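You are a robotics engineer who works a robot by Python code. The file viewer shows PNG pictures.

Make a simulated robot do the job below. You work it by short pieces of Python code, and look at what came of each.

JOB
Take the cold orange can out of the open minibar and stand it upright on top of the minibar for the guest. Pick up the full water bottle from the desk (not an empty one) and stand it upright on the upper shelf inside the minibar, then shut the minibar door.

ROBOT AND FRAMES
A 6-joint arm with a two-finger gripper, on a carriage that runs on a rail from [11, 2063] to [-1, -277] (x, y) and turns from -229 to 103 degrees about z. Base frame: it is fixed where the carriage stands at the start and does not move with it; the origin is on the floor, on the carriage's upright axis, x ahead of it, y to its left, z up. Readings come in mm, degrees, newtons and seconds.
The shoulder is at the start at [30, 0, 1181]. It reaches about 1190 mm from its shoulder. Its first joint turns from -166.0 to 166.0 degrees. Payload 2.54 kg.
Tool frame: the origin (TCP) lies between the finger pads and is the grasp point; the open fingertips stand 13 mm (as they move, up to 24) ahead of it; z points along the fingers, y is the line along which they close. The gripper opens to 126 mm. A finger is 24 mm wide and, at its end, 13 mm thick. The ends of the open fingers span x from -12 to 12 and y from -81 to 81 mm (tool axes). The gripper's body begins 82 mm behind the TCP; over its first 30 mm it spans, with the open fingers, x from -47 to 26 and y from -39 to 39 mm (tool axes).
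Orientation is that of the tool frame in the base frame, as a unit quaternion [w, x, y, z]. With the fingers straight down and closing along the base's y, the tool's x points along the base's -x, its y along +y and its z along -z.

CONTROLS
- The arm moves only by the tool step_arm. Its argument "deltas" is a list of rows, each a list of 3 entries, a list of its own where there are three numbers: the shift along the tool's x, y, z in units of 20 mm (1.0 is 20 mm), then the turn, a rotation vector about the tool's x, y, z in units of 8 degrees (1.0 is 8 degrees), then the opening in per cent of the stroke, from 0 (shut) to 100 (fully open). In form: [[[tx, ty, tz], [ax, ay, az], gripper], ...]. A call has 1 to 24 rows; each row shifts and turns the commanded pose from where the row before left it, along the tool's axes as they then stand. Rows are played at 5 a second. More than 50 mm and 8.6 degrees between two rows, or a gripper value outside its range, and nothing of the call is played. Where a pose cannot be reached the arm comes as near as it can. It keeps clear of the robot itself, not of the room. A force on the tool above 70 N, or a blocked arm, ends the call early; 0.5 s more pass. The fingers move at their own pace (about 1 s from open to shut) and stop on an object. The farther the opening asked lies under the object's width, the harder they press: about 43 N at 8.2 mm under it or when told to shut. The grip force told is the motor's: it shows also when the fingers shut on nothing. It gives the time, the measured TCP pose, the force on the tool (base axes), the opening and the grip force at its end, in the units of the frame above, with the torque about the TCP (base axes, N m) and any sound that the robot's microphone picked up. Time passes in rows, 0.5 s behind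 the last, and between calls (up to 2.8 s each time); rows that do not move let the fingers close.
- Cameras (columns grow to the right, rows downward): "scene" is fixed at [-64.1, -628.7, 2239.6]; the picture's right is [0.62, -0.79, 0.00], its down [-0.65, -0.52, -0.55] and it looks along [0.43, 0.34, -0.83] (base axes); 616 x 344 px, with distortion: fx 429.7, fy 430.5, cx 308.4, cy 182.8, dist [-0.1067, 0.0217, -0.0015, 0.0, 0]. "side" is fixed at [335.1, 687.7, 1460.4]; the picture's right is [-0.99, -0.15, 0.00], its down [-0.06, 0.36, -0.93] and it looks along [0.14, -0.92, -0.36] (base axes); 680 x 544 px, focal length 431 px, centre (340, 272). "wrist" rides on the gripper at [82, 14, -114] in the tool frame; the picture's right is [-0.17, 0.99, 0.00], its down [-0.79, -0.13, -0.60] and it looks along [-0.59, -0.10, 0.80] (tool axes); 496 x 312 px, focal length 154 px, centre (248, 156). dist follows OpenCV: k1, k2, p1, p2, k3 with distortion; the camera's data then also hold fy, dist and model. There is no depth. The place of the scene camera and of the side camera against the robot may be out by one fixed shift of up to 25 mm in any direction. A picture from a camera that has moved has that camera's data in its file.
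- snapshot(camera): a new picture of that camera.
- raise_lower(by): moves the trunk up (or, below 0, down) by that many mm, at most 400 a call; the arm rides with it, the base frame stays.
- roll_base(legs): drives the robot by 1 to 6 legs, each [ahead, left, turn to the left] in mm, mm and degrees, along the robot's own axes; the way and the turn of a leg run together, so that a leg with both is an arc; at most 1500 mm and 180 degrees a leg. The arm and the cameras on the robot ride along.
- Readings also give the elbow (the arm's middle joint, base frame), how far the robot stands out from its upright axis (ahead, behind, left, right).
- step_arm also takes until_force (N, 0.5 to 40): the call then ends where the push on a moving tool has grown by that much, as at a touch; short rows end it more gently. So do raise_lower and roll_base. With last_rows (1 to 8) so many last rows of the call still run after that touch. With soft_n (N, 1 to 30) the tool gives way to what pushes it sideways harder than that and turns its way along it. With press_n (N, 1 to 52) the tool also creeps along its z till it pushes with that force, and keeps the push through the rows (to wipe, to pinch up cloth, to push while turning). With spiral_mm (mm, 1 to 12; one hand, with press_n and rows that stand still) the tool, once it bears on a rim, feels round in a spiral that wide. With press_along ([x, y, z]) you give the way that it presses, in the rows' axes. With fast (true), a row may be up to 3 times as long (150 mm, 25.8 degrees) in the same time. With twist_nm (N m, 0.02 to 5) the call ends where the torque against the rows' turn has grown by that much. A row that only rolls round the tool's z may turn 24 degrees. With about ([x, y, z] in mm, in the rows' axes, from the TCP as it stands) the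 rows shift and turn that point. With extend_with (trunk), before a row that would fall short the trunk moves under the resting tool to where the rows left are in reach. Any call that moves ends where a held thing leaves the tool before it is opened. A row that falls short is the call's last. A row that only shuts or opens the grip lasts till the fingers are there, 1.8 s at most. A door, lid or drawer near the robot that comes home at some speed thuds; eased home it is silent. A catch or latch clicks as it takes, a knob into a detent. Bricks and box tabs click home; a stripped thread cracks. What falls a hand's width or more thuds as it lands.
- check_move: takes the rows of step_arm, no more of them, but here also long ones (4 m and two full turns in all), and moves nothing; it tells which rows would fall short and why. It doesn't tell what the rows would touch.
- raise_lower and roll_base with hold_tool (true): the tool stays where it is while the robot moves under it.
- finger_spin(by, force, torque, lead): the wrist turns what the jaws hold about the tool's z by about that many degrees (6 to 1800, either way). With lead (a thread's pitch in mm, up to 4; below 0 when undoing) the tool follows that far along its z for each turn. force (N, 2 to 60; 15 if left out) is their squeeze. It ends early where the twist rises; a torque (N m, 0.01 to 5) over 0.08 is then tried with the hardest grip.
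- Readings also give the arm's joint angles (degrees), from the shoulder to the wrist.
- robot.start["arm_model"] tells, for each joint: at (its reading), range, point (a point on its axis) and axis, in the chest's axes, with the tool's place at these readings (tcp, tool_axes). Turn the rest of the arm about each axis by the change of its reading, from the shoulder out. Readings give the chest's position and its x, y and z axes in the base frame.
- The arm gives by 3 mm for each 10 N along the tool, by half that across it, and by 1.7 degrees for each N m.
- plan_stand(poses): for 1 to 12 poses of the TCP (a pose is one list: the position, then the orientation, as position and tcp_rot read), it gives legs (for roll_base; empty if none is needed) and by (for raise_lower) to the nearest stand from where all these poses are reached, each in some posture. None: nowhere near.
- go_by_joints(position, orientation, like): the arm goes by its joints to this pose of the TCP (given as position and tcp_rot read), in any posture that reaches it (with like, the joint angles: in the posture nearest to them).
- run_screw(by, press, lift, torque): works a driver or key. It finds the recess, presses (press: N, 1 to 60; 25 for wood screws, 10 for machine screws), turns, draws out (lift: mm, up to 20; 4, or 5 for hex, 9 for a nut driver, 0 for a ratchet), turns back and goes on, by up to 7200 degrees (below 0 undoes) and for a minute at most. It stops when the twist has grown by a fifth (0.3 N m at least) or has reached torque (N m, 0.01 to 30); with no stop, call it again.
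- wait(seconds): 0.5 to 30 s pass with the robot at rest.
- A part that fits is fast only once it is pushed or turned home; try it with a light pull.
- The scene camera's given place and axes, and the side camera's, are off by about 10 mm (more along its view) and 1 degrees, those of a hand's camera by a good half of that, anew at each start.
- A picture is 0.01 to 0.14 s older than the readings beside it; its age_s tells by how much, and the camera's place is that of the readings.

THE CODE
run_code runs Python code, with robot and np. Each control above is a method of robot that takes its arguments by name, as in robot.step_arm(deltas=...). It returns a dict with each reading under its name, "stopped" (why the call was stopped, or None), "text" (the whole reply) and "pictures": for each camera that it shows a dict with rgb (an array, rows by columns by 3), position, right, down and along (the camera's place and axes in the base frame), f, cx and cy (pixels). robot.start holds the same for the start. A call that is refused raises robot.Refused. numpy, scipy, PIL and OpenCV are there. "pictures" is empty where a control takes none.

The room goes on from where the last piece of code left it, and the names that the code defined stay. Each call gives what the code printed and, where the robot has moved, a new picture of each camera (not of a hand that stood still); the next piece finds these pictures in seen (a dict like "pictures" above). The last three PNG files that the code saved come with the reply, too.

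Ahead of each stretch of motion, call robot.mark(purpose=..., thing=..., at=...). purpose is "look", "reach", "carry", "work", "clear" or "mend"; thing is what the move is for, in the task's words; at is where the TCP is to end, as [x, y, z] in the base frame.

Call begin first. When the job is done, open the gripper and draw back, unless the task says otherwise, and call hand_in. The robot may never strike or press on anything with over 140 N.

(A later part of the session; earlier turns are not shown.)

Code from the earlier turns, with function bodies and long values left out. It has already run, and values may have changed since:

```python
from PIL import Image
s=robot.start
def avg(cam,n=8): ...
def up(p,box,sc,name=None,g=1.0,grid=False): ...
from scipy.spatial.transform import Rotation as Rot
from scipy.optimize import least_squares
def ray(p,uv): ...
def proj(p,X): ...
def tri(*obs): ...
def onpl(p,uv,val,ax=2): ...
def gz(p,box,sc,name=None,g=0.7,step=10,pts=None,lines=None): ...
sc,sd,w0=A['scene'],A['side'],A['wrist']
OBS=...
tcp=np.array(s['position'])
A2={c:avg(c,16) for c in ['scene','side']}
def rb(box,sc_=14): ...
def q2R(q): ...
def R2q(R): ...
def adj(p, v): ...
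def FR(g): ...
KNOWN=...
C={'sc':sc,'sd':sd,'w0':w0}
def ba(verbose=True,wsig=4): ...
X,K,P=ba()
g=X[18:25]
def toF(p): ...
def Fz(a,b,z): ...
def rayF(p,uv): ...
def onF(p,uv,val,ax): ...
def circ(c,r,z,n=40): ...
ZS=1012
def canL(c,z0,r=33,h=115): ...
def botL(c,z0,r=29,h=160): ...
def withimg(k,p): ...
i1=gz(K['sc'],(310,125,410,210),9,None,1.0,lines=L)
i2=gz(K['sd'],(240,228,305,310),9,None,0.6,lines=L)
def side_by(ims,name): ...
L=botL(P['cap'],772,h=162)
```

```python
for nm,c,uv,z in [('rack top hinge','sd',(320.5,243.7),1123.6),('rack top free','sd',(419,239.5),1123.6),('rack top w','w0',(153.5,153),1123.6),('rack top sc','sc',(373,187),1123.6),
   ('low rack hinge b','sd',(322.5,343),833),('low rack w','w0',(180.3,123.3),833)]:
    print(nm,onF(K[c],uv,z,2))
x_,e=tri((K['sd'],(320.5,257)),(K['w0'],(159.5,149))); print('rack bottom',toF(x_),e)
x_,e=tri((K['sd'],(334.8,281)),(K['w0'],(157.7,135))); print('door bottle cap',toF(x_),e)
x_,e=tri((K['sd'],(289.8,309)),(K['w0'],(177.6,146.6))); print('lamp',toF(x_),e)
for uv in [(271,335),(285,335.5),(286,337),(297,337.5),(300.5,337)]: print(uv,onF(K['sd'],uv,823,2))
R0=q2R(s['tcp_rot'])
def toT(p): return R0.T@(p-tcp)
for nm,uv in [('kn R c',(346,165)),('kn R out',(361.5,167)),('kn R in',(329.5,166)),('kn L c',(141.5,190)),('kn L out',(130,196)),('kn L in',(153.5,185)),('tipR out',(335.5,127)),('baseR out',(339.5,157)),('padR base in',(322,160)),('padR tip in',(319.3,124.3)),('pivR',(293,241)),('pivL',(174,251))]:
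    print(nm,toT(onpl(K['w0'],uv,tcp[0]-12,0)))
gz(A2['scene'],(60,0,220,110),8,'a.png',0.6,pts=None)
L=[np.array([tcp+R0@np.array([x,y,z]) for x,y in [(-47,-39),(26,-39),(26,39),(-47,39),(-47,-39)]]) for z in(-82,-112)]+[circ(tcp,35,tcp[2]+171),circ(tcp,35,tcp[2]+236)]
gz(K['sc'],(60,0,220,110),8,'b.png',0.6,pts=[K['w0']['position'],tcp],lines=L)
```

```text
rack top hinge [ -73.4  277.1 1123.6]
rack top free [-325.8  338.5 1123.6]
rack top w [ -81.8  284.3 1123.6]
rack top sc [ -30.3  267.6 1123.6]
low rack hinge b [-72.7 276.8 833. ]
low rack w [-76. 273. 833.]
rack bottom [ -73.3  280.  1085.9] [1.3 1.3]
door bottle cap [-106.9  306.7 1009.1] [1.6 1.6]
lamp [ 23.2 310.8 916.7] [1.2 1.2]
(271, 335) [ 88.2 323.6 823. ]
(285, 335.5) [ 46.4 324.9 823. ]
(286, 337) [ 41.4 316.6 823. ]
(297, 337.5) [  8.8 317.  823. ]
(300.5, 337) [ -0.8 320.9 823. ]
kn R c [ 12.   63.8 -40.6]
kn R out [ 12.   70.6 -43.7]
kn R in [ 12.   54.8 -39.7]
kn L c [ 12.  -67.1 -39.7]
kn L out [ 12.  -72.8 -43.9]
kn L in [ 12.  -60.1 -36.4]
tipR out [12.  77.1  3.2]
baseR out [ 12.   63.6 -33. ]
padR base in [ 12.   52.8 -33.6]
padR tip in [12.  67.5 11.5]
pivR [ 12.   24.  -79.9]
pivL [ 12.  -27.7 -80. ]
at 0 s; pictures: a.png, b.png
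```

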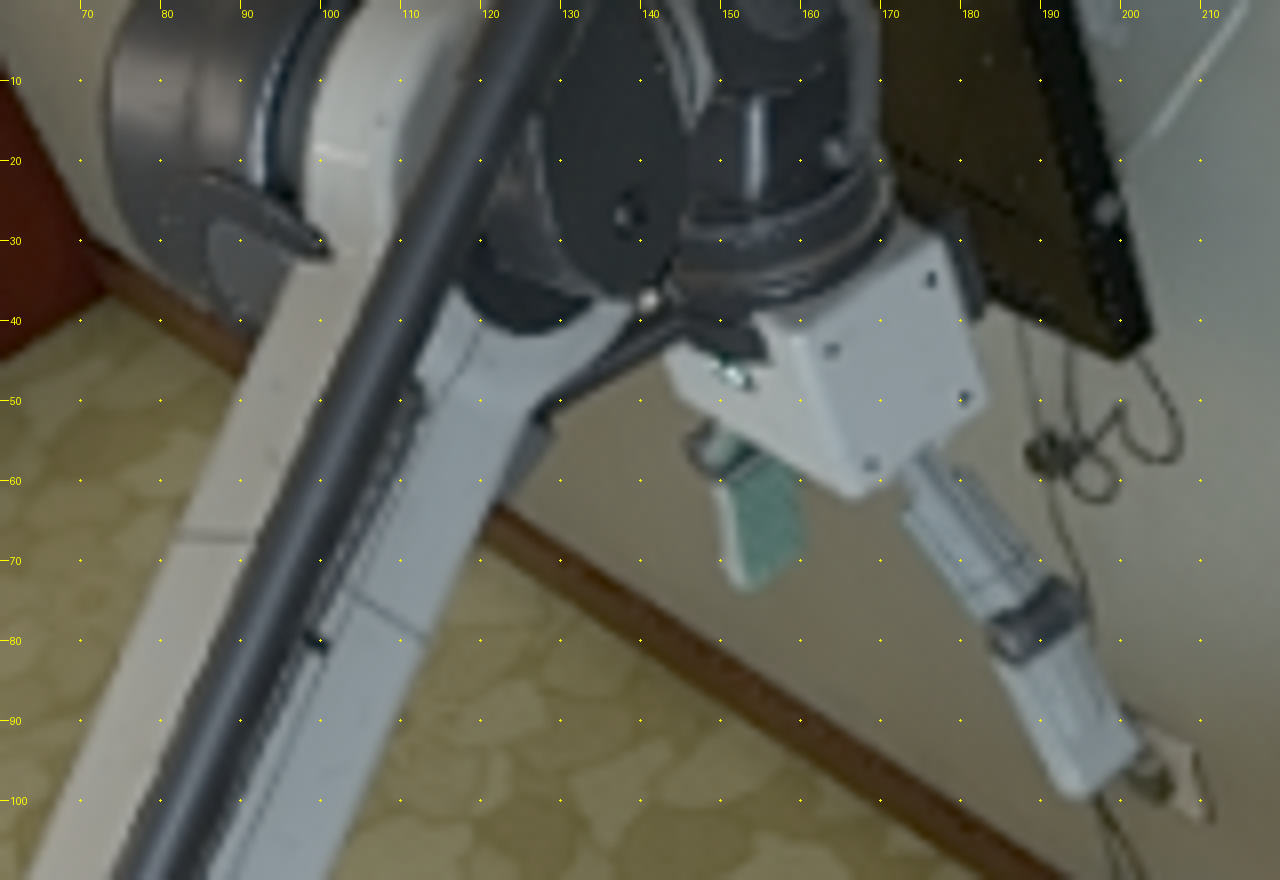

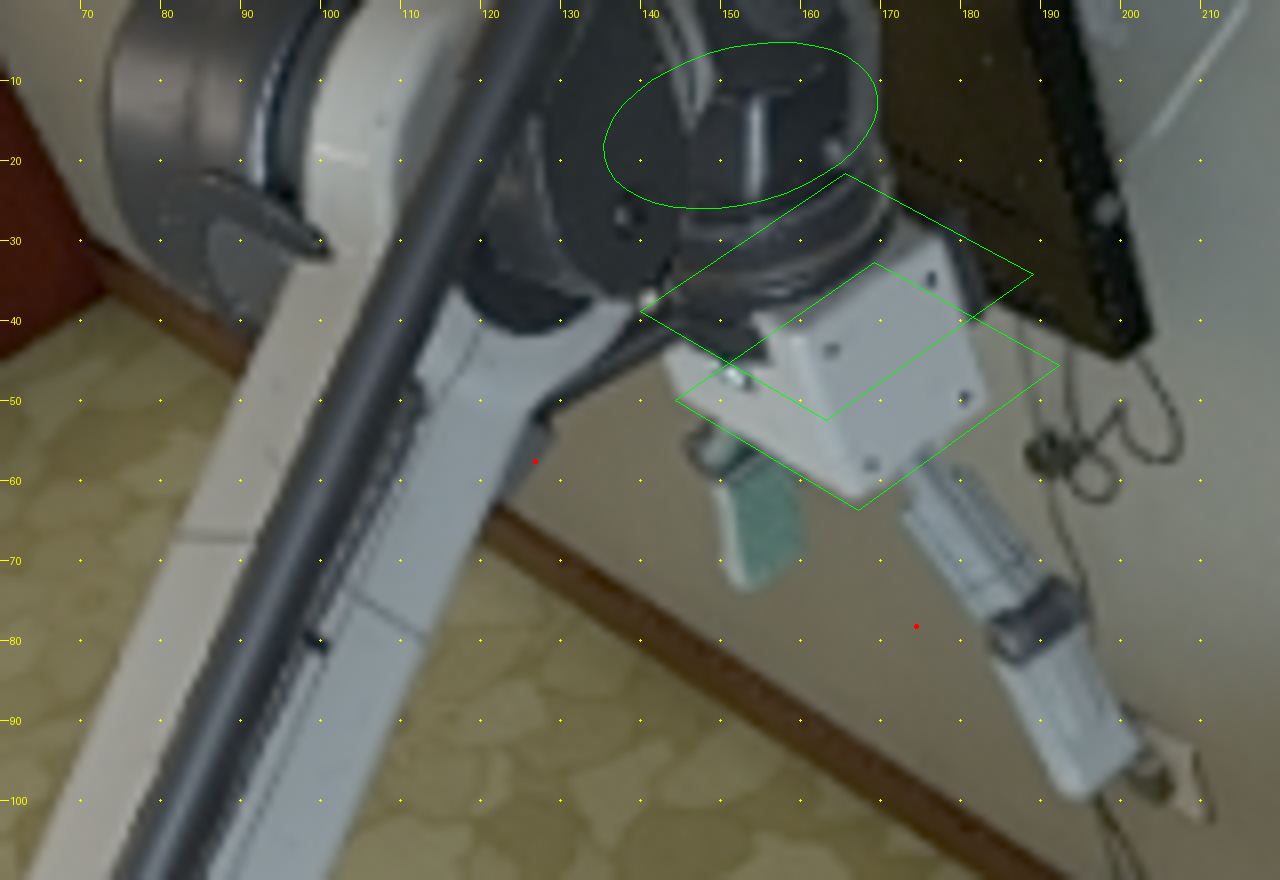

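```python
from scipy.interpolate import PchipInterpolator, CubicSpline
from scipy.spatial.transform import Slerp, RotationSpline
def Rt(yaw,pitch,roll=0):
    # tool z at azimuth yaw, pitched down by pitch; camera below
    return (Rot.from_euler('z',yaw,degrees=True)*Rot.from_euler('y',90+pitch,degrees=True)*Rot.from_euler('z',roll,degrees=True)).as_matrix()
def ik(p,R,sh):
    w=np.array(p)-235.8*R[:,2]-sh; az=np.arctan2(w[1],w[0]); r=np.hypot(w[0],w[1]); d=np.hypot(r,w[2])
    L1,L2=447.2,505.0
    e=np.arctan2(w[2],r)+np.arccos(np.clip((L1**2+d*d-L2**2)/(2*L1*d),-1,1))
    inner=np.degrees(np.arccos(np.clip((L1**2+L2**2-d*d)/(2*L1*L2),-1,1)))
    el=np.array([L1*np.cos(e),L1*np.sin(e)]); fp=np.arctan2(w[2]-el[1],r-el[0])-np.radians(20.54)
    Rf=(Rot.from_euler('z',az)*Rot.from_euler('y',-fp)).as_matrix()
    M=Rf.T@R@Rot.from_euler('y',-90,degrees=True).as_matrix()
    a=Rot.from_matrix(M).as_euler('XYX',degrees=True)
    if abs(a[0])>110: a=np.array([a[0]-180*np.sign(a[0]),-a[1],a[2]-180*np.sign(a[2])])
    return np.array([-np.degrees(az),90-np.degrees(e),inner-24.9,*a,np.degrees(fp),d])
def path(p0,R0_,wps,v=35,w=7.0,ease=True):
    ps=np.array([p0]+[x[0] for x in wps],float); Rs=Rot.from_matrix([R0_]+[x[1] for x in wps])
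    vs=[x[2] if len(x)>2 else v for x in wps]
    dt=[max(np.linalg.norm(ps[i+1]-ps[i])/vs[i],np.degrees((Rs[i].inv()*Rs[i+1]).magnitude())/w,0.05) for i in range(len(wps))]
    t=np.r_[0,np.cumsum(dt)]
    fp=PchipInterpolator(t,ps); rv=PchipInterpolator(t,(Rs*Rs[0].inv()).as_rotvec())
    n=int(np.ceil(t[-1]+(1 if ease else 0)))
    while True:
        wt=np.ones(n)
        if ease and n>2: wt[0]=wt[-1]=0.5
        tt=np.cumsum(wt)/wt.sum()*t[-1]
        Pp=np.vstack([ps[:1],fp(tt)]); RR=Rot.from_rotvec(rv(np.r_[0,tt]))*Rs[0]
        if np.linalg.norm(np.diff(Pp,axis=0),axis=1).max()<49 and np.degrees((RR[:-1].inv()*RR[1:]).magnitude()).max()<8.4: break
        n+=1
    return Pp,RR.as_matrix()
def rows_of(Pp,RR,grip):
    n=len(Pp)-1; gs=np.broadcast_to(grip,(n,)) if not callable(grip) else [grip((i+1)/n) for i in range(n)]
    return [[(RR[i].T@(Pp[i+1]-Pp[i])/20).tolist(),(np.degrees(Rot.from_matrix(RR[i].T@RR[i+1]).as_rotvec())/8).tolist(),float(gs[i])] for i in range(n)]
cur=s
def pose(): return np.array(cur['position'],float),q2R(cur['tcp_rot'])
def show(r):
    print({k:r[k] for k in r if k not in('pictures','text','chest axes','arm_model','stands out')})
    R=q2R(r['tcp_rot']); print('F',toF(np.array(r['position'])),'yaw,pitch,roll',Rot.from_matrix(R).as_euler('ZYZ',degrees=True)-[0,90,0])
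def go(wps,grip,v=35,w=7.0,extra=[],**kw):
    global cur
    Pp,RR=path(*pose(),wps,v,w); rows=rows_of(Pp,RR,grip)+extra
    for i in range(0,len(rows),24):
        cur=robot.step_arm(deltas=rows[i:i+24],**kw)
        if cur['stopped']: break
    print(len(rows),'rows'); show(cur); return cur
TH=20; YAW=g[3]-TH; PIT=17
Rc=Rt(YAW,PIT); u=np.array([np.cos(np.radians(YAW)),np.sin(np.radians(YAW)),0]); lf=np.array([-u[1],u[0],0])
can=Fz(89,269,ZS+68)
pre=can-170*u+25*lf+[0,0,20]
for dz in (-250,-300,-350,-400):
    sh=np.array([30,0,1181+dz]); print(dz)
    for nm,p,R in [('pre',pre,Rc),('can',can,Rc),('out',Fz(-65,185,1100),Rc),('up',Fz(-65,175,1340),Rc),('top',Fz(90,172,1311),Rc),('bot',[509,145,853],Rt(-50,PIT)),('botpre',[440,228,880],Rt(-50,PIT)),('botup',[509,130,950],Rt(-50,PIT)),('mid',[520,-60,1090],Rt(-40,PIT))]:
        print('  ',nm,np.array(p),ik(p,R,sh))
sh=np.array([30,0,1181-350])
Pp,RR=path(tcp-[0,0,350],R0,[(pre,Rc)])
for p,R in zip(Pp,RR): print(p,ik(p,R,sh))
```

```text
-250
   pre [ 578.1 -259.4 1100. ] [ 30.3 -10.   31.5 -27.1 -29.5  20.  -44.2 452.5]
   can [ 733.7 -332.3 1080. ] [ 28.7  13.   52.6 -22.8 -30.7  16.3 -46.1 597.4]
   out [ 575.2 -257.2 1100. ] [ 30.3 -10.5  31.  -27.1 -29.4  20.  -44.1 449.4]
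   up [ 574.6 -247.2 1340. ] [ 29.  -16.5  54.2  78.5  11.9 -81.9 -15.  608. ]
   top [ 729.2 -235.4 1311. ] [ 19.4   1.   66.3 -37.5  -4.2  36.6 -20.3 681.3]
   bot [509 145 853] [-43.6  23.6  32.6 -82.5  74.3 166.1 -76.6 461.1]
   botpre [440 228 880] [-56.5  22.   35.4 -69.2  78.7 162.7 -72.3 480.8]
   botup [509 130 950] [-42.2  11.3  32.4 -80.6  75.6 153.6 -64.5 459.3]
   mid [ 520  -60 1090] [ -15.   -17.7   24.3 -102.    53.2  132.2  -43.6  399.8]
-300
   pre [ 578.1 -259.4 1100. ] [ 30.3 -12.6  35.4 -33.7 -23.8  27.4 -37.6 480.7]
   can [ 733.7 -332.3 1080. ] [ 28.7  10.5  55.7 -27.3 -25.6  21.4 -40.4 617.4]
   out [ 575.2 -257.2 1100. ] [ 30.3 -13.1  35.  -33.7 -23.7  27.4 -37.5 477.8]
   up [ 574.6 -247.2 1340. ] [ 29.  -15.5  60.6  56.3  14.1 -59.2  -9.5 648. ]
   top [ 729.2 -235.4 1311. ] [ 19.4   1.3  72.3  47.    3.5 -47.7 -14.6 715.2]
   bot [509 145 853] [-43.6  17.5  32.9 -80.8  75.2 159.6 -70.3 462.8]
   botpre [440 228 880] [-56.5  16.5  36.  -68.2  80.9 156.9 -66.1 485.2]
   botup [509 130 950] [-42.2   6.4  34.1 -79.   76.8 147.  -57.9 471.5]
   mid [ 520  -60 1090] [-15.  -20.5  28.4 -96.8  52.1 123.7 -36.8 430.3]
-350
   pre [ 578.1 -259.4 1100. ] [ 30.3 -14.4  39.8 -43.7 -19.   38.  -31.4 512.2]
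   can [ 733.7 -332.3 1080. ] [ 28.7   8.6  59.4 -34.  -20.7  28.7 -34.8 640.7]
   out [ 575.2 -257.2 1100. ] [ 30.3 -14.9  39.5 -43.7 -18.8  38.2 -31.3 509.5]
   up [ 574.6 -247.2 1340. ] [ 29.  -14.   67.7  41.7  17.7 -44.   -4.  689.4]
   top [ 729.2 -235.4 1311. ] [ 19.4   2.3  79.1  17.4   8.5 -18.   -8.9 751. ]
   bot [509 145 853] [-43.6  12.1  33.9 -79.2  76.3 153.1 -63.8 469.9]
   botpre [440 228 880] [-56.5  11.6  37.4 -67.4  83.3 151.  -59.9 494.7]
   botup [509 130 950] [-42.2   2.2  36.5 -77.6  78.1 140.4 -51.4 488.4]
   mid [ 520  -60 1090] [-15.  -22.2  33.1 -91.8  51.6 115.6 -30.3 464.1]
-400
   pre [ 578.1 -259.4 1100. ] [ 30.3 -15.3  44.8 -58.8 -15.2  53.9 -25.5 546.5]
   can [ 733.7 -332.3 1080. ] [ 28.7   7.3  63.8 -44.7 -16.4  39.9 -29.2 666.9]
   out [ 575.2 -257.2 1100. ] [ 30.3 -15.8  44.5 -59.1 -15.1  54.1 -25.3 543.9]
   up [ 574.6 -247.2 1340. ] [ 29.  -11.9  75.4  32.5  22.2 -34.1   1.6 731.8]
   top [ 729.2 -235.4 1311. ] [ 19.4   4.   86.7  10.3  14.3 -10.8  -2.9 788.3]
   bot [509 145 853] [-43.6   7.3  35.6 -77.7  77.6 146.6 -57.4 482.1]
   botpre [440 228 880] [-56.5   7.4  39.4 -66.8  85.8 145.2 -53.6 509. ]
   botup [509 130 950] [-42.2  -1.1  39.5 -76.3  79.6 134.1 -45.  509.8]
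   mid [ 520  -60 1090] [-15.  -23.1  38.2 -87.1  51.7 107.9 -24.3 500.7]
[ 332.4   80.1 1190.3] [-14.8 -21.   64.7   0.   90.   14.8   0.  672.3]
[ 341.9   67.  1186.8] [-12.9 -21.7  63.8  -1.   87.2  13.5  -0.2 666.8]
[ 360.8   40.9 1179.9] [ -8.9 -23.1  61.8  -2.7  81.2  10.8  -0.8 655. ]
[ 379.7   14.8 1172.9] [ -4.8 -24.3  59.7  -3.6  74.7   8.1  -1.7 642. ]
[ 398.6  -11.3 1166. ] [ -0.6 -25.3  57.4  -4.   67.7   5.4  -2.9 628.1]
[ 417.5  -37.4 1159. ] [  3.6 -26.1  55.1  -3.6  60.4   2.5  -4.5 613.5]
[ 436.4  -63.5 1152.1] [  7.8 -26.5  52.7  -2.4  52.7  -0.6  -6.4 598.3]
[ 455.3  -89.6 1145.2] [ 11.8 -26.6  50.3  -0.3  44.7  -4.2  -8.7 583.1]
[ 474.2 -115.7 1138.2] [ 15.6 -26.2  48.1   3.2  36.5  -8.7 -11.3 568. ]
[ 493.1 -141.9 1131.3] [ 19.1 -25.4  45.9   8.9  28.3 -15.1 -14.3 553.6]
[ 512.  -168.  1124.3] [ 22.2 -24.   43.9  19.2  20.2 -25.7 -17.7 540.4]
[ 530.9 -194.1 1117.4] [ 25.  -22.1  42.3  41.4  13.3 -47.9 -21.3 528.9]
[ 549.8 -220.2 1110.4] [ 27.4 -19.5  41.   86.6  10.7 -92.9 -25.2 519.9]
[ 568.7 -246.3 1103.5] [ 29.4 -16.2  40.1 -54.2 -15.2  48.3 -29.3 513.9]
[ 578.1 -259.4 1100. ] [ 30.3 -14.4  39.8 -43.7 -19.   38.  -31.4 512.2]
at 0 s; pictures: none, as the robot has not moved
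```

```python
for by in (300,350):
    sh=np.array([30,by,1181]); print(by)
    for nm,p,R in [('pre',pre,Rc),('can',can,Rc),('out',Fz(-65,185,1100),Rc),('up',Fz(-65,175,1340),Rc),('top',Fz(90,172,1311),Rc),('bot',[509,145,853],Rt(30,PIT)),('botpre',[440,105,880],Rt(30,PIT)),('bot45',[509,145,853],Rt(45,PIT)),('botpre45',[445,81,880],Rt(45,PIT)),('botup45',[509,130,950],Rt(45,PIT)),('mid',[520,-60,1090],Rt(15,PIT)),('door',[345,-535,1205],Rt(-70,80))]:
        print('  ',nm,np.array(p),ik(p,R,sh))
sh=np.array([30,320,1181])
Pp,RR=path(tcp,R0,[(np.array([470,-130,1250]),Rt(-10,45)),(pre,Rc)],v=42)
for p,R in zip(Pp,RR): print(p,toF(p),ik(p,R,sh))
```

```text
300
   pre [ 578.1 -259.4 1100. ] [ 56.1  35.4  52.3 -46.1 -57.3  15.8 -68.8 595.7]
   can [ 733.7 -332.3 1080. ] [ 49.3  51.5  78.6 -43.9 -47.9  22.3 -58.5 748.9]
   out [ 575.2 -257.2 1100. ] [ 56.2  35.1  51.8 -46.1 -57.5  15.7 -69.  592.3]
   up [ 574.6 -247.2 1340. ] [ 55.7  15.7  57.1 -62.8 -42.5  41.8 -44.2 626.5]
   top [ 729.2 -235.4 1311. ] [ 44.2  27.9  70.1 -49.9 -35.2  35.5 -43.4 703.2]
   bot [509 145 853] [  43.3   56.7   33.6  -68.9  -79.1  -18.2 -108.7  468.3]
   botpre [440 105 880] [  55.1   52.5   29.9  100.1   75.4  161.2 -108.2  441.2]
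   bot45 [509 145 853] [  44.5   57.4   40.7   94.2   73.5  167.1 -102.4  517.8]
   botpre45 [445  81 880] [ 56.   53.8  39.9  82.1  71.4 170.  -99.6 512.2]
   botup45 [509 130 950] [ 45.9  44.1  36.2  90.2  73.  176.3 -93.6 486.7]
   mid [ 520  -60 1090] [  57.    28.3   38.   103.4   69.2 -165.7  -75.9  499.6]
   door [ 345 -535 1205] [ 69.3  50.9 113.1  -0.1  56.5   0.8 -23.5 889.2]
350
   pre [ 578.1 -259.4 1100. ] [ 58.6  39.2  59.  -50.3 -56.   19.2 -65.8 637.8]
   can [ 733.7 -332.3 1080. ] [ 51.7  55.7  86.5 -49.2 -46.3  27.2 -54.8 787.4]
   out [ 575.2 -257.2 1100. ] [ 58.7  38.8  58.4 -50.3 -56.2  19.  -66.1 634.4]
   up [ 574.6 -247.2 1340. ] [ 58.3  20.7  63.6 -66.9 -43.6  45.  -42.7 665.7]
   top [ 729.2 -235.4 1311. ] [ 47.1  32.2  76.5 -56.  -35.7  40.6 -41.4 737.5]
   bot [509 145 853] [  48.2   57.    37.9  105.7   76.5  165.1 -104.8  498.6]
   botpre [440 105 880] [  59.    53.    34.9   95.1   73.7  165.7 -103.7  477.4]
   bot45 [509 145 853] [ 48.8  58.3  45.3  88.9  72.6 171.  -98.6 549.6]
   botpre45 [445  81 880] [ 59.2  55.2  45.4  77.5  71.7 174.5 -95.4 550.2]
   botup45 [509 130 950] [ 49.9  45.8  41.2  85.2  73.  179.8 -90.2 521.9]
   mid [ 520  -60 1090] [  59.8   31.8   44.2   99.6   69.4 -162.7  -73.3  542.2]
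   door [ 345 -535 1205] [ 70.4  62.2 132.8   0.1  64.9  -0.5 -15.1 934.3]
[ 332.4   80.1 1540.3] [-288.4 -165.4 1540.3] [ 38.4 -12.1  71.2  -0.   87.7 -38.4  -2.3 709.3]
[ 338.2   69.3 1523.8] [-283.2 -154.3 1523.8] [ 40.  -12.2  69.1   1.5  83.9 -39.6  -4.3 697.6]
[ 350.5   47.6 1491.3] [-272.1 -131.9 1491.3] [ 42.9 -12.2  65.1   4.7  76.5 -42.2  -8.3 674.7]
[ 363.5   25.7 1459.3] [-260.4 -109.3 1459.3] [ 45.6 -11.8  61.4   8.4  69.2 -45.3 -12.4 652.8]
[ 377.2    3.6 1427.7] [-248.   -86.6 1427.7] [ 47.9 -10.9  58.1  12.7  61.9 -49.2 -16.7 632.2]
[ 391.5  -18.5 1396.7] [-234.9  -63.6 1396.7] [ 50.   -9.5  55.   18.   54.9 -53.9 -21.2 613.1]
[ 406.5  -40.8 1366.2] [-221.3  -40.5 1366.2] [ 51.9  -7.6  52.3  24.7  48.2 -60.1 -25.8 595.9]
[ 421.9  -63.3 1336.1] [-207.1  -17.2 1336.1] [ 53.5  -5.1  50.   33.3  42.1 -68.3 -30.5 581.1]
[ 437.8  -85.8 1306.4] [-192.5    6.2 1306.4] [ 54.8  -2.   48.2  44.3  37.1 -79.  -35.4 569.1]
[ 454.2 -108.5 1277.2] [-177.4   29.7 1277.2] [ 55.9   1.6  46.9  58.2  33.7 -92.5 -40.4 560.4]
[ 470.9 -131.2 1248.5] [-162.    53.4 1248.5] [  56.8    5.9   46.2   73.9   32.6 -107.9  -45.3  555.7]
[ 488.4 -154.1 1220.2] [-145.8   77.2 1220.2] [  57.4   10.6   46.1   89.6   33.8 -123.3  -50.1  555.1]
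[ 507.  -177.2 1192.6] [-128.6  101.4 1192.6] [  57.8   15.8   46.7  103.4   37.  -136.7  -54.8  559. ]
[ 526.5 -200.5 1165.5] [-110.5  125.7 1165.5] [ 57.8  21.5  48.  -65.5 -41.8  32.6 -59.1 567.8]
[ 546.7 -224.  1138.9] [ -91.6  150.2 1138.9] [ 57.7  27.4  50.1 -56.9 -47.5  24.8 -62.9 581.7]
[ 567.5 -247.5 1112.9] [ -72.1  175.  1112.9] [ 57.4  33.7  53.1 -50.4 -53.7  19.2 -66.2 600.9]
[ 578.1 -259.4 1100. ] [ -62.2  187.4 1100. ] [ 57.1  36.9  54.9 -47.8 -56.8  17.1 -67.6 612.4]
at 0 s; pictures: none, as the robot has not moved
```

```python
def fk(q,sh):
    az=-np.radians(q[0]); e=np.radians(90-q[1]); fp=np.radians((q[2]-64.59)-(q[1]+21.02))
    h=np.array([np.cos(az),np.sin(az),0]); zz=np.array([0,0,1.])
    el=sh+447.2*(h*np.cos(e)+zz*np.sin(e)); f2=fp+np.radians(20.54)
    w=el+505*(h*np.cos(f2)+zz*np.sin(f2))
    R=(Rot.from_euler('z',az)*Rot.from_euler('y',-fp)*Rot.from_euler('XYX',q[3:6],degrees=True)*Rot.from_euler('y',90,degrees=True)).as_matrix()
    return w+235.8*R[:,2],R,w,el
sh=np.array([32,280,1181.])
pre=can-165*u+35*lf+[0,0,25]
qa=ik(tcp,R0,sh)[:6]; qb=ik(pre,Rc,sh)[:6]; print(qa,qb,pre,toF(pre))
for t in np.linspace(0,1,15):
    p,R,w,el=fk(qa+(qb-qa)*t,sh); print(p,toF(p),R[:,2].round(2).tolist(),toF(w))
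print(robot.plan_stand(poses=[list(pre)+R2q(Rc),list(can)+R2q(Rc),[509,145,853]+R2q(Rt(45,PIT))]))
```

```text
[ 33.6 -15.2  68.8  -0.   88.3 -33.6] [ 54.1  33.2  49.2 -43.5 -57.4  14.5] [ 585.8 -251.2 1105. ] [ -54.1  179.7 1105. ]
[ 332.4   80.1 1540.6] [-288.4 -165.4 1540.6] [0.0, -0.0, -1.0] [-288.5 -165.5 1776.4]
[ 370.1   27.1 1507.3] [-253.7 -110.4 1507.3] [0.05, -0.1, -0.99] [-264.  -134.4 1741.6]
[ 403.6  -24.9 1474.3] [-223.3  -56.6 1474.3] [0.1, -0.2, -0.98] [-243.4 -104.  1704.4]
[ 433.4  -74.5 1441.7] [-196.3   -5.4 1441.7] [0.15, -0.29, -0.95] [-226.6  -74.6 1665. ]
[ 460.2 -120.5 1409.3] [-172.1   42.1 1409.3] [0.2, -0.37, -0.91] [-213.7  -46.6 1623.8]
[ 484.5 -162.  1376.9] [-150.2   84.8 1376.9] [0.26, -0.43, -0.87] [-204.6  -20.2 1580.9]
[ 506.6 -197.9 1344.4] [-130.1  122.  1344.4] [0.32, -0.48, -0.82] [-199.2    4.3 1536.7]
[ 526.7 -227.6 1311.8] [-111.8  152.8 1311.8] [0.39, -0.51, -0.76] [-197.3   26.5 1491.6]
[ 544.6 -250.7 1279. ] [ -95.2  176.8 1279. ] [0.47, -0.53, -0.71] [-198.8   46.3 1445.8]
[ 560.1 -266.8 1246.4] [ -80.6  193.8 1246.4] [0.55, -0.52, -0.65] [-203.5   63.3 1399.6]
[ 572.8 -275.9 1214.3] [ -68.5  203.6 1214.3] [0.63, -0.5, -0.59] [-211.1   77.5 1353.4]
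[ 582.2 -278.3 1183.4] [ -59.2  206.5 1183.4] [0.71, -0.46, -0.53] [-221.4   88.6 1307.5]
[ 587.8 -274.5 1154.4] [ -53.4  203.  1154.4] [0.79, -0.41, -0.46] [-234.2   96.6 1262.1]
[ 589.2 -265.1 1128.1] [ -51.5  193.8 1128.1] [0.86, -0.34, -0.38] [-249.1  101.3 1217.6]
[ 585.9 -251.4 1105.3] [ -54.   179.9 1105.3] [0.92, -0.28, -0.29] [-265.9  102.7 1174.1]
{'stopped': None, 'text': 'legs: []\nby: -300.0', 'legs': [], 'by': -300.0, 'pictures': {}}
at 0 s; pictures: scene, wrist, side
```

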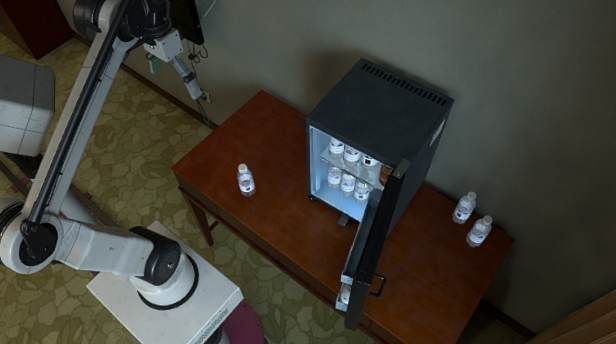

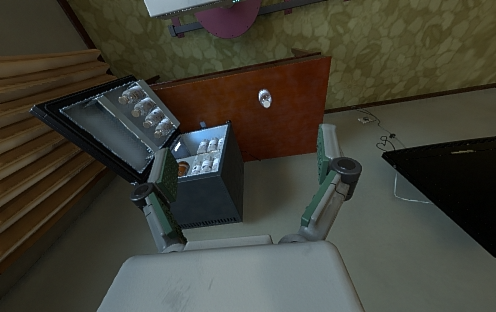

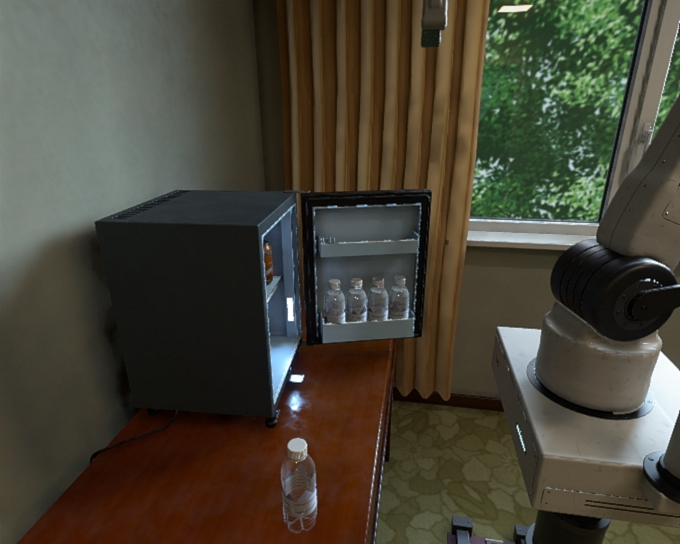

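```python
robot.mark(purpose='reach',thing='orange can',at=[float(v) for v in can])
cur=robot.roll_base(legs=[[0,280,0]],hold_tool=True); show(cur)
def shd(): return np.array(cur['chest position'])+30*np.array(cur['chest axes'][0])
sh=shd(); pre0=Fz(-115,135,1125)
qa=ik(*pose(),sh)[:6]; qb=ik(pre0,Rc,sh)[:6]; print(qa,qb)
for t in np.linspace(0,1,11):
    p,R,w,el=fk(qa+(qb-qa)*t,sh); print(toF(p),toF(p+R@[0,81,13]),toF(p+R@[0,-81,13]))
```

```text
{'stopped': None, 'clock': 5.3, 'position': [330.7, 74.3, 1539.3], 'tcp_rot': [0.0, 0.001, 1.0, 0.0], 'wrist_force': [0.4, -0.3, -0.3], 'moment': [0.06, 0.02, 0.01], 'finger_gap': 124.8, 'grasp_force': 0.1, 'joint angles': [28.1, -17.8, 0.0, 65.9, 0.0, 90.0, -28.1], 'elbow': [-89.3, 301.1, 1607.3], 'trunk travel left (down, up)': [-402.0, 88.0], 'robot x, y, heading': [1.5, 236.5, 0.0], 'chest position': [0.8, 234.9, 1180.3], 'cut short': 'leg 1'}
solution.py:74: UserWarning: Gimbal lock detected. Setting third angle to zero since it is not possible to uniquely determine all angles.
F [-290.4 -159.7 1539.3] yaw,pitch,roll [-0.1 90.   0. ]
[ 28.2 -17.7  66.9  -0.   89.  -28. ] [ 54.   21.5  33.8 -41.9 -60.1  11.5]
[-290.4 -159.7 1539.5] [-285.6 -240.6 1526.5] [-295.1  -78.9 1526.6]
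[-242.8  -89.2 1489.3] [-228.8 -166.8 1466.7] [-254.9   -8.1 1486.2]
[-205.   -21.5 1440.4] [-183.5  -94.6 1410. ] [-222.8   58.4 1445.9]
[-175.    39.6 1392.8] [-147.5  -28.8 1357. ] [-196.9  117.7 1405.2]
[-151.    91.1 1346.5] [-118.8   26.5 1307.5] [-175.6  167.5 1363.5]
[-132.   130.8 1301.2] [ -96.    68.5 1261.7] [-157.9  206.1 1320.6]
[-117.6  157.1 1257.3] [ -78.6   95.4 1219.8] [-143.7  232.4 1276.7]
[-107.8  169.6 1215.9] [ -66.8  106.7 1183. ] [-133.2  245.7 1232.9]
[-103.6  168.9 1178.7] [ -61.5  103.3 1153. ] [-127.   246.5 1190.9]
[-105.6  156.5 1147.8] [ -64.    87.6 1131.8] [-126.   235.8 1153. ]
[-114.9  135.2 1125.3] [ -75.5   63.3 1121.4] [-130.9  215.6 1121.5]
at 5 s; pictures: scene, wrist, side
```

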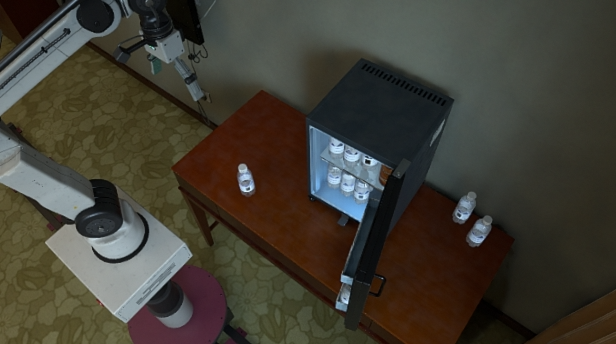

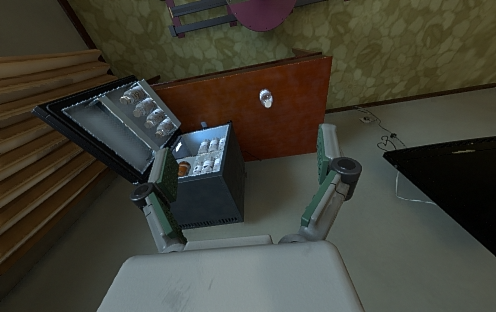

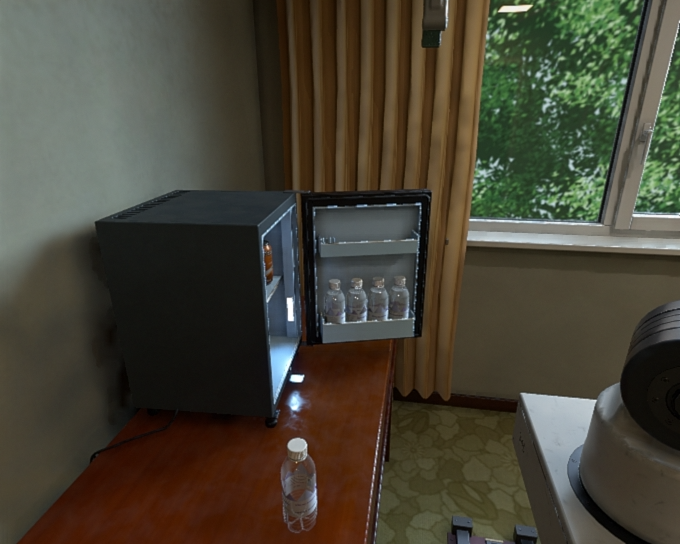

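```python
print(cur['text'])
import warnings; warnings.filterwarnings('ignore')
def ik(p,R,sh=None):
    if sh is None: sh=shd()
    w=np.array(p)-235.8*R[:,2]-sh; az=np.arctan2(w[1],w[0]); r=np.hypot(w[0],w[1])-100; d=np.hypot(r,w[2])
    L1,L2=447.2,413.0
    e=np.arctan2(w[2],r)+np.arccos(np.clip((L1**2+d*d-L2**2)/(2*L1*d),-1,1))
    el=np.array([L1*np.cos(e),L1*np.sin(e)]); fp=np.arctan2(w[2]-el[1],r-el[0])
    M=Rot.from_euler('z',az).as_matrix().T@R@Rot.from_euler('y',-90,degrees=True).as_matrix()
    a=Rot.from_matrix(M).as_euler('XYX',degrees=True)
    return np.array([-np.degrees(az),90-np.degrees(e),90-np.degrees(fp),*a,d])
print(ik(*pose()))
for nm,p,R in [('pre',pre,Rc),('can',can,Rc),('out',Fz(-65,185,1100),Rc),('up',Fz(-65,175,1340),Rc),('top',Fz(90,172,1311),Rc),('bot',[509,145,853],Rt(30,PIT)),('bot45',[509,145,853],Rt(45,PIT)),('bot70',[509,145,853],Rt(70,PIT)),('botpre45',[445,81,880],Rt(45,PIT)),('botup45',[509,130,950],Rt(45,PIT)),('mid',[520,-60,1090],Rt(15,PIT)),('door',[345,-535,1205],Rt(-70,80))]:
    print('  ',nm,np.array(p),ik(p,R))
def chk(wps,p0=None,v=45,verbose=False):
    Pp,RR=path(*pose(),wps,v=v)
    if verbose:
        for p,R in zip(Pp,RR): print(p,toF(p),ik(p,R))
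    k=int(np.ceil((len(Pp)-1)/24)); idx=sorted(set(list(range(0,len(Pp),k))+[len(Pp)-1]))
    print(robot.check_move(deltas=rows_of(Pp[idx],RR[idx],60))['text'])
chk([(np.array([470,-130,1250]),Rt(-10,45)),(pre,Rc),(can,Rc)],verbose=True)
```

```text
clock: 5.3
position: [330.7, 74.3, 1539.3]
tcp_rot: [0.0, 0.001, 1.0, 0.0]
wrist_force: [0.4, -0.3, -0.3]
moment: [0.06, 0.02, 0.01]
finger_gap: 124.8
grasp_force: 0.1
joint angles: [28.1, -17.8, 0.0, 65.9, 0.0, 90.0, -28.1]
elbow: [-89.3, 301.1, 1607.3]
trunk travel left (down, up): [-402.0, 88.0]
robot x, y, heading: [1.5, 236.5, 0.0]
stands out: [381.0, 238.0, 2057.0, 744.0]
chest position: [0.8, 234.9, 1180.3]
chest axes: [[1.0, -0.0015, 0.0], [0.0015, 1.0, 0.0002], [0.0, -0.0002, 1.0]]
cut short: leg 1
[ 28.2 -17.8  65.8  -0.   90.  -28.  641.5]
   pre [ 585.8 -251.2 1105. ] [ 51.2  35.4 153.9  61.6  37.9 -66.9 440.7]
   can [ 733.7 -332.3 1080. ] [ 45.9  49.5 141.1  57.9  33.3 -62.3 600.3]
   out [ 575.2 -257.2 1100. ] [ 52.4  35.9 154.7  62.3  39.  -67.8 438.9]
   up [ 574.6 -247.2 1340. ] [ 51.8   9.8 120.9  62.   38.5 -67.4 487.4]
   top [ 729.2 -235.4 1311. ] [ 40.   23.1 120.8  52.3  28.5 -55.8 566.5]
   bot [509 145 853] [ 35.6  75.7 206.7  71.4  66.7 -82.4 358.1]
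   bot45 [509 145 853] [ 38.   72.2 197.1  72.9  83.3 -88.  399.5]
   bot70 [509 145 853] [ 37.   69.8 182.5  72.3 106.2 -95.1 477.8]
   botpre45 [445  81 880] [ 50.9  68.2 195.6  72.9  95.6 -91.7 381.9]
   botup45 [509 130 950] [ 39.7  56.4 188.1  72.9  84.9 -88.4 353.1]
   mid [ 520  -60 1090] [ 52.5  32.4 165.1  71.7  68.5 -83.1 346.1]
   door [ 345 -535 1205] [ 67.7  39.9 102.1  -0.4  80.    2.4 736.8]
[ 330.7   74.3 1539.3] [-290.4 -159.7 1539.3] [ 28.2 -17.8  65.8  -0.   90.  -28.  641.5]
[ 336.6   62.9 1521.6] [-285.2 -148.  1521.6] [ 30.2 -18.5  68.3   1.2  87.9 -29.5 625.6]
[ 349.2   40.1 1486.8] [-273.8 -124.5 1486.8] [ 33.9 -19.4  73.3   3.9  83.7 -32.3 594.2]
[ 363.    17.2 1452.7] [-261.4 -100.9 1452.7] [ 37.3 -19.7  78.6   7.   79.8 -35.1 563.4]
[ 377.7   -5.8 1419.2] [-248.   -77.1 1419.2] [ 40.4 -19.3  84.2  10.4  76.  -37.7 533.3]
[ 393.3  -28.8 1386.3] [-233.7  -53.2 1386.3] [ 43.  -18.2  90.1  14.1  72.3 -40.2 504.5]
[ 409.8  -51.9 1354.1] [-218.6  -29.2 1354.1] [ 45.4 -16.3  96.5  18.   68.8 -42.6 477.4]
[ 427.   -75.1 1322.5] [-202.7   -5.2 1322.5] [ 47.3 -13.4 103.2  22.2  65.4 -44.9 452.7]
[ 444.8  -98.3 1291.4] [-186.2   19.  1291.4] [ 49.   -9.6 110.4  26.7  62.  -47.3 431.3]
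[ 463.2 -121.5 1261. ] [-169.2   43.2 1261. ] [ 50.3  -4.8 117.8  31.3  58.8 -49.7 414.2]
[ 482.1 -144.9 1230. ] [-151.7   67.7 1230. ] [ 51.4   1.2 125.8  36.5  55.2 -52.3 400.5]
[ 501.8 -168.8 1196.2] [-133.3   92.7 1196.2] [ 52.2   8.6 135.2  43.1  50.6 -55.8 387.8]
[ 522.9 -192.9 1162.9] [-113.6  117.9 1162.9] [ 52.5  17.5 144.4  50.2  45.7 -60.  385.2]
[ 545.9 -216.6 1133.6] [ -91.9  142.8 1133.6] [ 52.2  26.2 151.3  56.8  41.5 -64.  397.6]
[ 571.3 -239.5 1112. ] [ -67.9  167.2 1112. ] [ 51.6  33.  154.2  61.1  38.6 -66.7 423.3]
[ 599.8 -261.4 1100.4] [ -40.7  190.6 1100.4] [ 50.7  37.1 153.   61.3  37.5 -66.5 457.5]
[ 633.2 -282.5 1091.4] [  -8.5  213.6 1091.4] [ 49.5  40.6 150.4  60.5  36.4 -65.5 495.4]
[ 671.  -303.  1084.5] [  28.   236.1 1084.5] [ 48.1  44.2 147.3  59.5  35.2 -64.3 535.9]
[ 712.1 -322.7 1080.5] [  68.   258.2 1080.5] [ 46.6  47.8 143.4  58.4  34.  -63.  578.5]
[ 733.7 -332.3 1080. ] [  89.  269. 1080.] [ 45.9  49.5 141.1  57.9  33.3 -62.3 600.3]
would fall short: row 2, 3, 4, 5, 6, 7, 8, 9, 10, 11, 12, 13, 14, 15, 16, 17 (row 2: the arm would meet the robot's body; short by 19.0 mm and 2.0 degrees; another posture of the arm reaches the last pose; with extend_with the robot looks for a place from which the rows are in reach)
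at 5 s; pictures: scene, wrist, side
```

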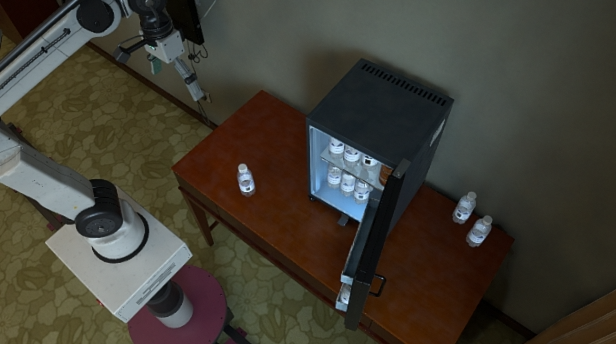

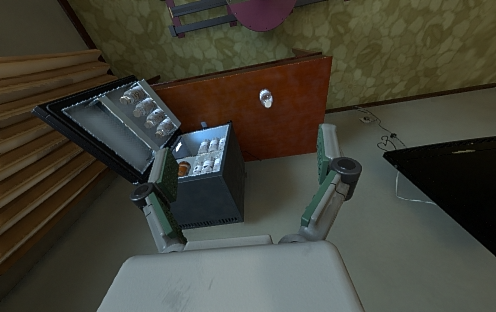

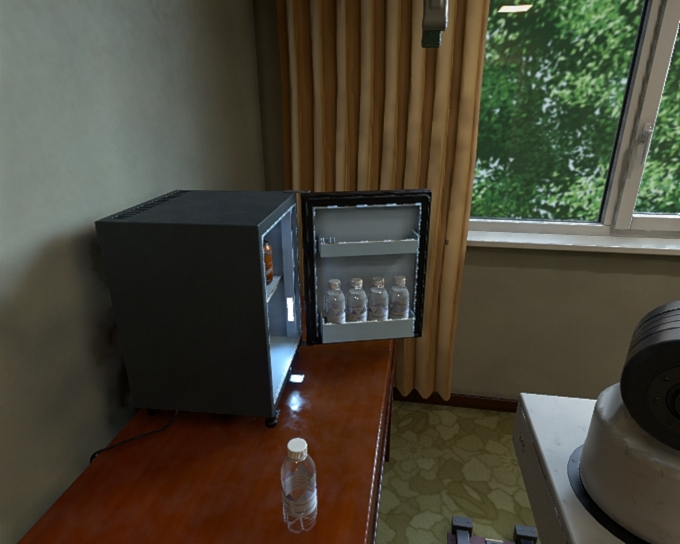

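```python
def fk(q,sh=None):
    if sh is None: sh=shd()
    az=-np.radians(q[0]); a,b=np.radians(q[1]),np.radians(q[2])
    h=np.array([np.cos(az),np.sin(az),0]); zz=np.array([0,0,1.])
    el=sh+447.2*(h*np.sin(a)+zz*np.cos(a)); w=el+413*(h*np.sin(b)+zz*np.cos(b))+100*h
    R=(Rot.from_euler('z',az)*Rot.from_euler('XYX',q[3:6],degrees=True)*Rot.from_euler('y',90,degrees=True)).as_matrix()
    return w+235.8*R[:,2],R
def chk_poses(ps):
    p0,R0_=pose(); Pp=np.array([p0]+[p for p,R in ps]); RR=np.array([R0_]+[R for p,R in ps])
    return robot.check_move(deltas=rows_of(Pp,RR,60))['text']
for j1 in (35,42,50,58,70):
    ps=[fk([28,15,80,0,90,-28]),fk([j1,15,80,0,90,-28])]+[fk([j1,j2,80,0,90,-28]) for j2 in range(12,-22,-3)]
    print(j1,chk_poses(ps)[:150])
chk([(np.array([455,-40,1390]),Rt(-6,68)),(np.array([520,-150,1215]),Rt(-12,38)),(pre,Rc),(can,Rc)],verbose=True)
```

```text
35 would fall short: row 10, 11, 12, 13, 14 (row 10: the arm would meet the robot's body; short by 6.0 mm and 0.0 degrees; the last pose is in reach with
42 would fall short: row 9, 10, 11, 12, 13, 14 (row 9: the arm would meet the robot's body; short by 22.0 mm and 0.0 degrees; the last pose is in reach w
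50 would fall short: row 8, 9, 10, 11, 12, 13, 14 (row 8: the arm would meet the robot's body; short by 15.0 mm and 0.0 degrees; the last pose is in reac
58 would fall short: row 8, 9, 10, 11, 12, 13, 14 (row 8: the arm would meet the robot's body; short by 20.0 mm and 0.0 degrees; the last pose is in reac
70 would fall short: row 8, 9, 10, 11, 12, 13, 14 (row 8: the arm would meet the robot's body; short by 12.0 mm and 0.0 degrees; the last pose is in reac
[ 330.7   74.3 1539.3] [-290.4 -159.7 1539.3] [ 28.2 -17.8  65.8  -0.   90.  -28.  641.5]
[ 345.2   63.4 1526.5] [-276.6 -148.  1526.5] [ 29.1 -17.1  68.1   0.8  88.5 -28.5 634. ]
[ 372.7   41.5 1499.8] [-250.3 -124.6 1499.8] [ 31.1 -15.7  72.6   2.6  85.3 -29.3 617.9]
[ 398.3   19.7 1471.9] [-226.  -101.4 1471.9] [ 32.9 -14.4  77.3   4.7  81.8 -30.3 599.9]
[ 421.5   -2.2 1442.8] [-204.1  -78.2 1442.8] [ 34.8 -13.1  82.2   7.1  78.1 -31.5 579.7]
[ 442.   -24.1 1412.6] [-184.9  -55.3 1412.6] [ 36.8 -11.9  87.5   9.9  74.3 -33.  557.4]
[ 459.4  -45.9 1381.3] [-168.7  -32.5 1381.3] [ 38.9 -10.5  93.1  13.1  70.5 -34.8 532.9]
[ 473.6  -67.3 1347.4] [-155.7  -10.3 1347.4] [ 41.1  -9.   99.5  17.   66.3 -37.2 503.4]
[ 485.8  -88.4 1311.4] [-144.7   11.5 1311.4] [ 43.3  -6.9 106.8  21.7  61.9 -40.2 471.1]
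[ 497.3 -109.9 1275. ] [-134.4   33.6 1275. ] [ 45.4  -3.6 115.   27.   57.5 -43.6 440.3]
[ 509.5 -132.2 1239.8] [-123.5   56.5 1239.8] [ 47.3   1.3 123.6  32.8  53.4 -47.3 416.2]
[ 523.6 -156.  1207.1] [-110.8   81.1 1207.1] [ 48.7   7.6 132.   38.7  49.7 -51.1 402.7]
[ 538.5 -182.8 1172.4] [ -97.4  108.7 1172.4] [ 50.1  15.8 141.3  46.2  45.4 -56.1 395.5]
[ 554.7 -210.9 1138.8] [ -82.9  137.7 1138.8] [ 51.   25.1 149.6  54.5  41.2 -61.9 401.7]
[ 573.7 -237.9 1113.2] [ -65.4  165.7 1113.2] [ 51.3  32.8 153.9  60.6  38.5 -66.2 423.9]
[ 597.5 -261.7 1100.4] [ -43.   190.8 1100.4] [ 50.9  37.  153.1  61.4  37.7 -66.7 456.2]
[ 628.8 -283.7 1091.3] [ -13.   214.6 1091.3] [ 49.9  40.5 150.7  60.8  36.8 -65.9 493.4]
[ 666.9 -304.4 1084.4] [  23.8  237.3 1084.4] [ 48.5  44.1 147.4  59.8  35.5 -64.7 534.2]
[ 710.3 -323.4 1080.5] [  66.2  258.8 1080.5] [ 46.8  47.7 143.4  58.6  34.1 -63.2 577.8]
[ 733.7 -332.3 1080. ] [  89.  269. 1080.] [ 45.9  49.5 141.1  57.9  33.3 -62.3 600.3]
would fall short: row 3, 4, 5, 6, 7, 8, 9, 10, 11, 12, 13, 14, 15, 16, 17 (row 3: the arm would meet the robot's body; short by 20.0 mm and 2.0 degrees; another posture of the arm reaches the last pose; with extend_with the robot looks for a place from which the rows are in reach)
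at 5 s; pictures: scene, wrist, side
```

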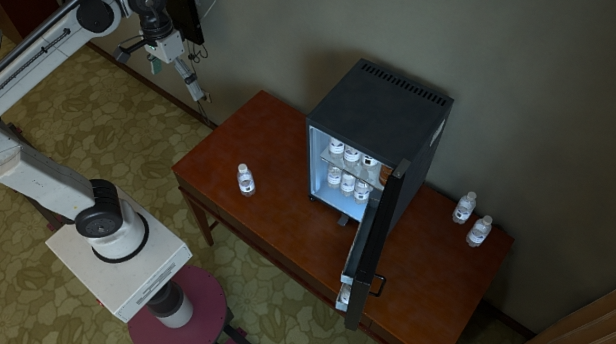

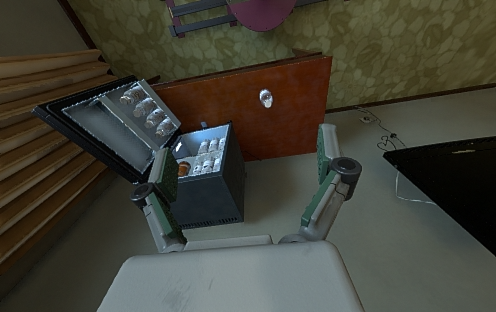

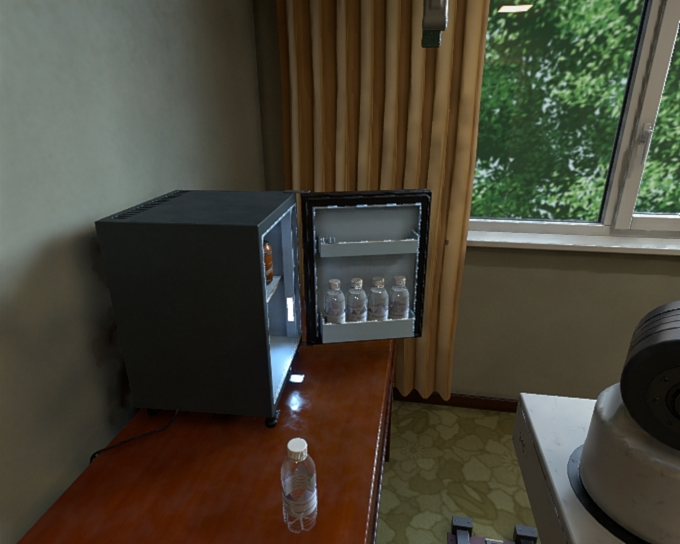

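```python
pre=can-170*u+35*lf+[0,0,25]
W=[(np.array([440,35,1390]),Rt(-4,76)),(np.array([515,-85,1225]),Rt(-10,48)),(pre,Rc)]
chk(W+[(can,Rc)],verbose=True)
Pp,RR=path(*pose(),W,v=42)
for p,R in zip(Pp,RR): print(toF(p),toF(p+R@[0,70,20]),toF(p+R@[0,-70,20]),toF(p+R@[-47,39,-82]))
```

```text
[ 330.7   74.3 1539.3] [-290.4 -159.7 1539.3] [ 28.2 -17.8  65.8  -0.   90.  -28.  641.5]
[ 344.9   72.8 1522.5] [-276.3 -157.4 1522.5] [ 27.6 -17.5  68.5   0.5  89.  -27.1 629.5]
[ 372.1   67.  1489.1] [-249.5 -150.1 1489.1] [ 27.2 -16.9  73.7   1.6  86.7 -25.9 605.9]
[ 397.2   58.2 1455.9] [-224.9 -139.9 1455.9] [ 27.4 -16.1  78.8   2.8  83.9 -25.4 582.4]
[ 419.9   47.3 1423.1] [-202.9 -127.8 1423.1] [ 28.  -15.2  84.    4.3  80.8 -25.3 558.4]
[ 439.7   35.2 1390.5] [-183.7 -114.5 1390.5] [ 29.1 -14.2  89.2   6.   77.4 -25.7 533.4]
[ 456.8   19.6 1357.5] [-167.6  -98.  1357.5] [ 30.7 -13.2  94.8   8.2  73.6 -26.8 506.6]
[ 471.9   -1.1 1324.1] [-153.7  -76.5 1324.1] [ 33.  -11.7 100.9  11.1  69.2 -28.9 478.3]
[ 485.8  -25.6 1291.2] [-141.2  -51.3 1291.2] [ 35.7  -9.4 107.5  14.8  64.7 -31.8 450.7]
[ 499.   -52.2 1259.7] [-129.5  -23.9 1259.7] [ 38.6  -6.1 114.6  19.2  60.2 -35.2 426.4]
[ 512.3  -79.5 1230.5] [-117.8    4.1 1230.5] [ 41.2  -1.6 121.9  24.2  56.1 -38.9 407.8]
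[ 525.  -108.6 1202.8] [-106.7   33.8 1202.8] [ 43.7   3.9 129.7  30.2  51.8 -43.3 393.5]
[ 536.1 -142.2 1174.3] [ -97.5   68.  1174.3] [ 46.5  11.2 138.6  38.4  46.9 -49.5 382.6]
[ 547.1 -177.7 1147.5] [ -88.6  104.  1147.5] [ 49.   19.8 147.   47.8  42.7 -56.6 384. ]
[ 559.5 -211.8 1124.7] [ -78.1  138.9 1124.7] [ 50.6  28.  152.7  56.4  39.7 -63.1 400.2]
[ 575.2 -241.7 1108.4] [ -64.2  169.6 1108.4] [ 51.4  33.9 154.6  61.4  38.3 -66.8 426.9]
[ 596.8 -266.  1098.7] [ -43.9  195.  1098.7] [ 51.2  37.4 153.   61.6  38.  -66.9 459.2]
[ 627.9 -288.  1090.5] [ -14.1  218.8 1090.5] [ 50.2  40.8 150.5  61.   37.1 -66.1 496.2]
[ 666.5 -307.8 1084.1] [  23.3  240.7 1084.1] [ 48.7  44.3 147.2  60.   35.7 -64.9 536.6]
[ 710.4 -324.9 1080.5] [  66.2  260.3 1080.5] [ 46.9  47.8 143.3  58.6  34.2 -63.2 578.9]
[ 733.7 -332.3 1080. ] [  89.  269. 1080.] [ 45.9  49.5 141.1  57.9  33.3 -62.3 600.3]
would fall short: row 8, 9, 10, 11, 12, 13, 14, 15 (row 8: the arm would meet the robot's body; short by 37.0 mm and 5.0 degrees; another posture of the arm reaches the last pose; with extend_with the robot looks for a place from which the rows are in reach)
[-290.4 -159.7 1539.3] [-286.3 -229.6 1519.3] [-294.5  -89.9 1519.3] [-241.2 -195.9 1621.3]
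[-276.5 -157.5 1522.7] [-271.6 -227.3 1502.7] [-280.7  -87.6 1502.7] [-228.6 -193.4 1605.6]
[-250.  -150.3 1489.7] [-243.2 -220.  1469.7] [-254.3  -80.4 1469.8] [-205.3 -185.9 1574.5]
[-225.6 -140.3 1457. ] [-216.8 -209.8 1437. ] [-229.9  -70.4 1437.1] [-184.9 -175.7 1543.8]
[-203.8 -128.3 1424.5] [-192.7 -197.5 1404.7] [-207.9  -58.4 1404.8] [-167.7 -163.7 1513.4]
[-184.7 -115.3 1392.3] [-171.3 -184.1 1372.8] [-188.8  -45.2 1372.8] [-153.9 -150.7 1483.1]
[-168.6  -99.3 1359.8] [-152.5 -167.8 1340.8] [-172.4  -29.2 1340.7] [-143.9 -135.2 1452.3]
[-154.7  -78.3 1326.8] [-135.7 -146.2 1308.3] [-158.3   -8.  1308.4] [-137.4 -115.  1420.6]
[-142.3  -53.7 1294.2] [-120.2 -120.8 1276.5] [-145.6   16.9 1276.7] [-133.2  -91.8 1388.6]
[-130.7  -26.8 1262.9] [-105.5  -93.1 1246.3] [-133.8   44.  1246.4] [-130.1  -66.6 1357.1]
[-119.2    0.8 1233.8] [ -91.   -64.5 1218.5] [-122.2   72.  1218.5] [-127.1  -41.  1326.7]
[-107.4   28.7 1207.2] [ -76.5  -35.7 1193.3] [-110.4  100.1 1193.2] [-123.3  -15.4 1298.1]
[ -95.9   58.6 1181.9] [ -62.4   -4.8 1169.5] [ -99.2  130.3 1169.5] [-119.5   11.8 1269.7]
[ -84.8   90.5 1158. ] [ -48.7   28.3 1147.3] [ -88.6  162.5 1147.4] [-115.9   40.6 1241.6]
[ -74.1  124.3 1135.6] [ -35.5   63.2 1126.6] [ -78.6  196.4 1126.8] [-112.2   70.9 1214.1]
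[ -63.8  159.7 1114.8] [ -22.9   99.8 1107.8] [ -69.2  232.  1107.9] [-108.3  102.7 1187.1]
[ -58.8  178.  1105. ] [ -16.9  118.7 1099.2] [ -64.7  250.3 1099.2] [-106.2  119.2 1173.9]
at 5 s; pictures: scene, wrist, side
```

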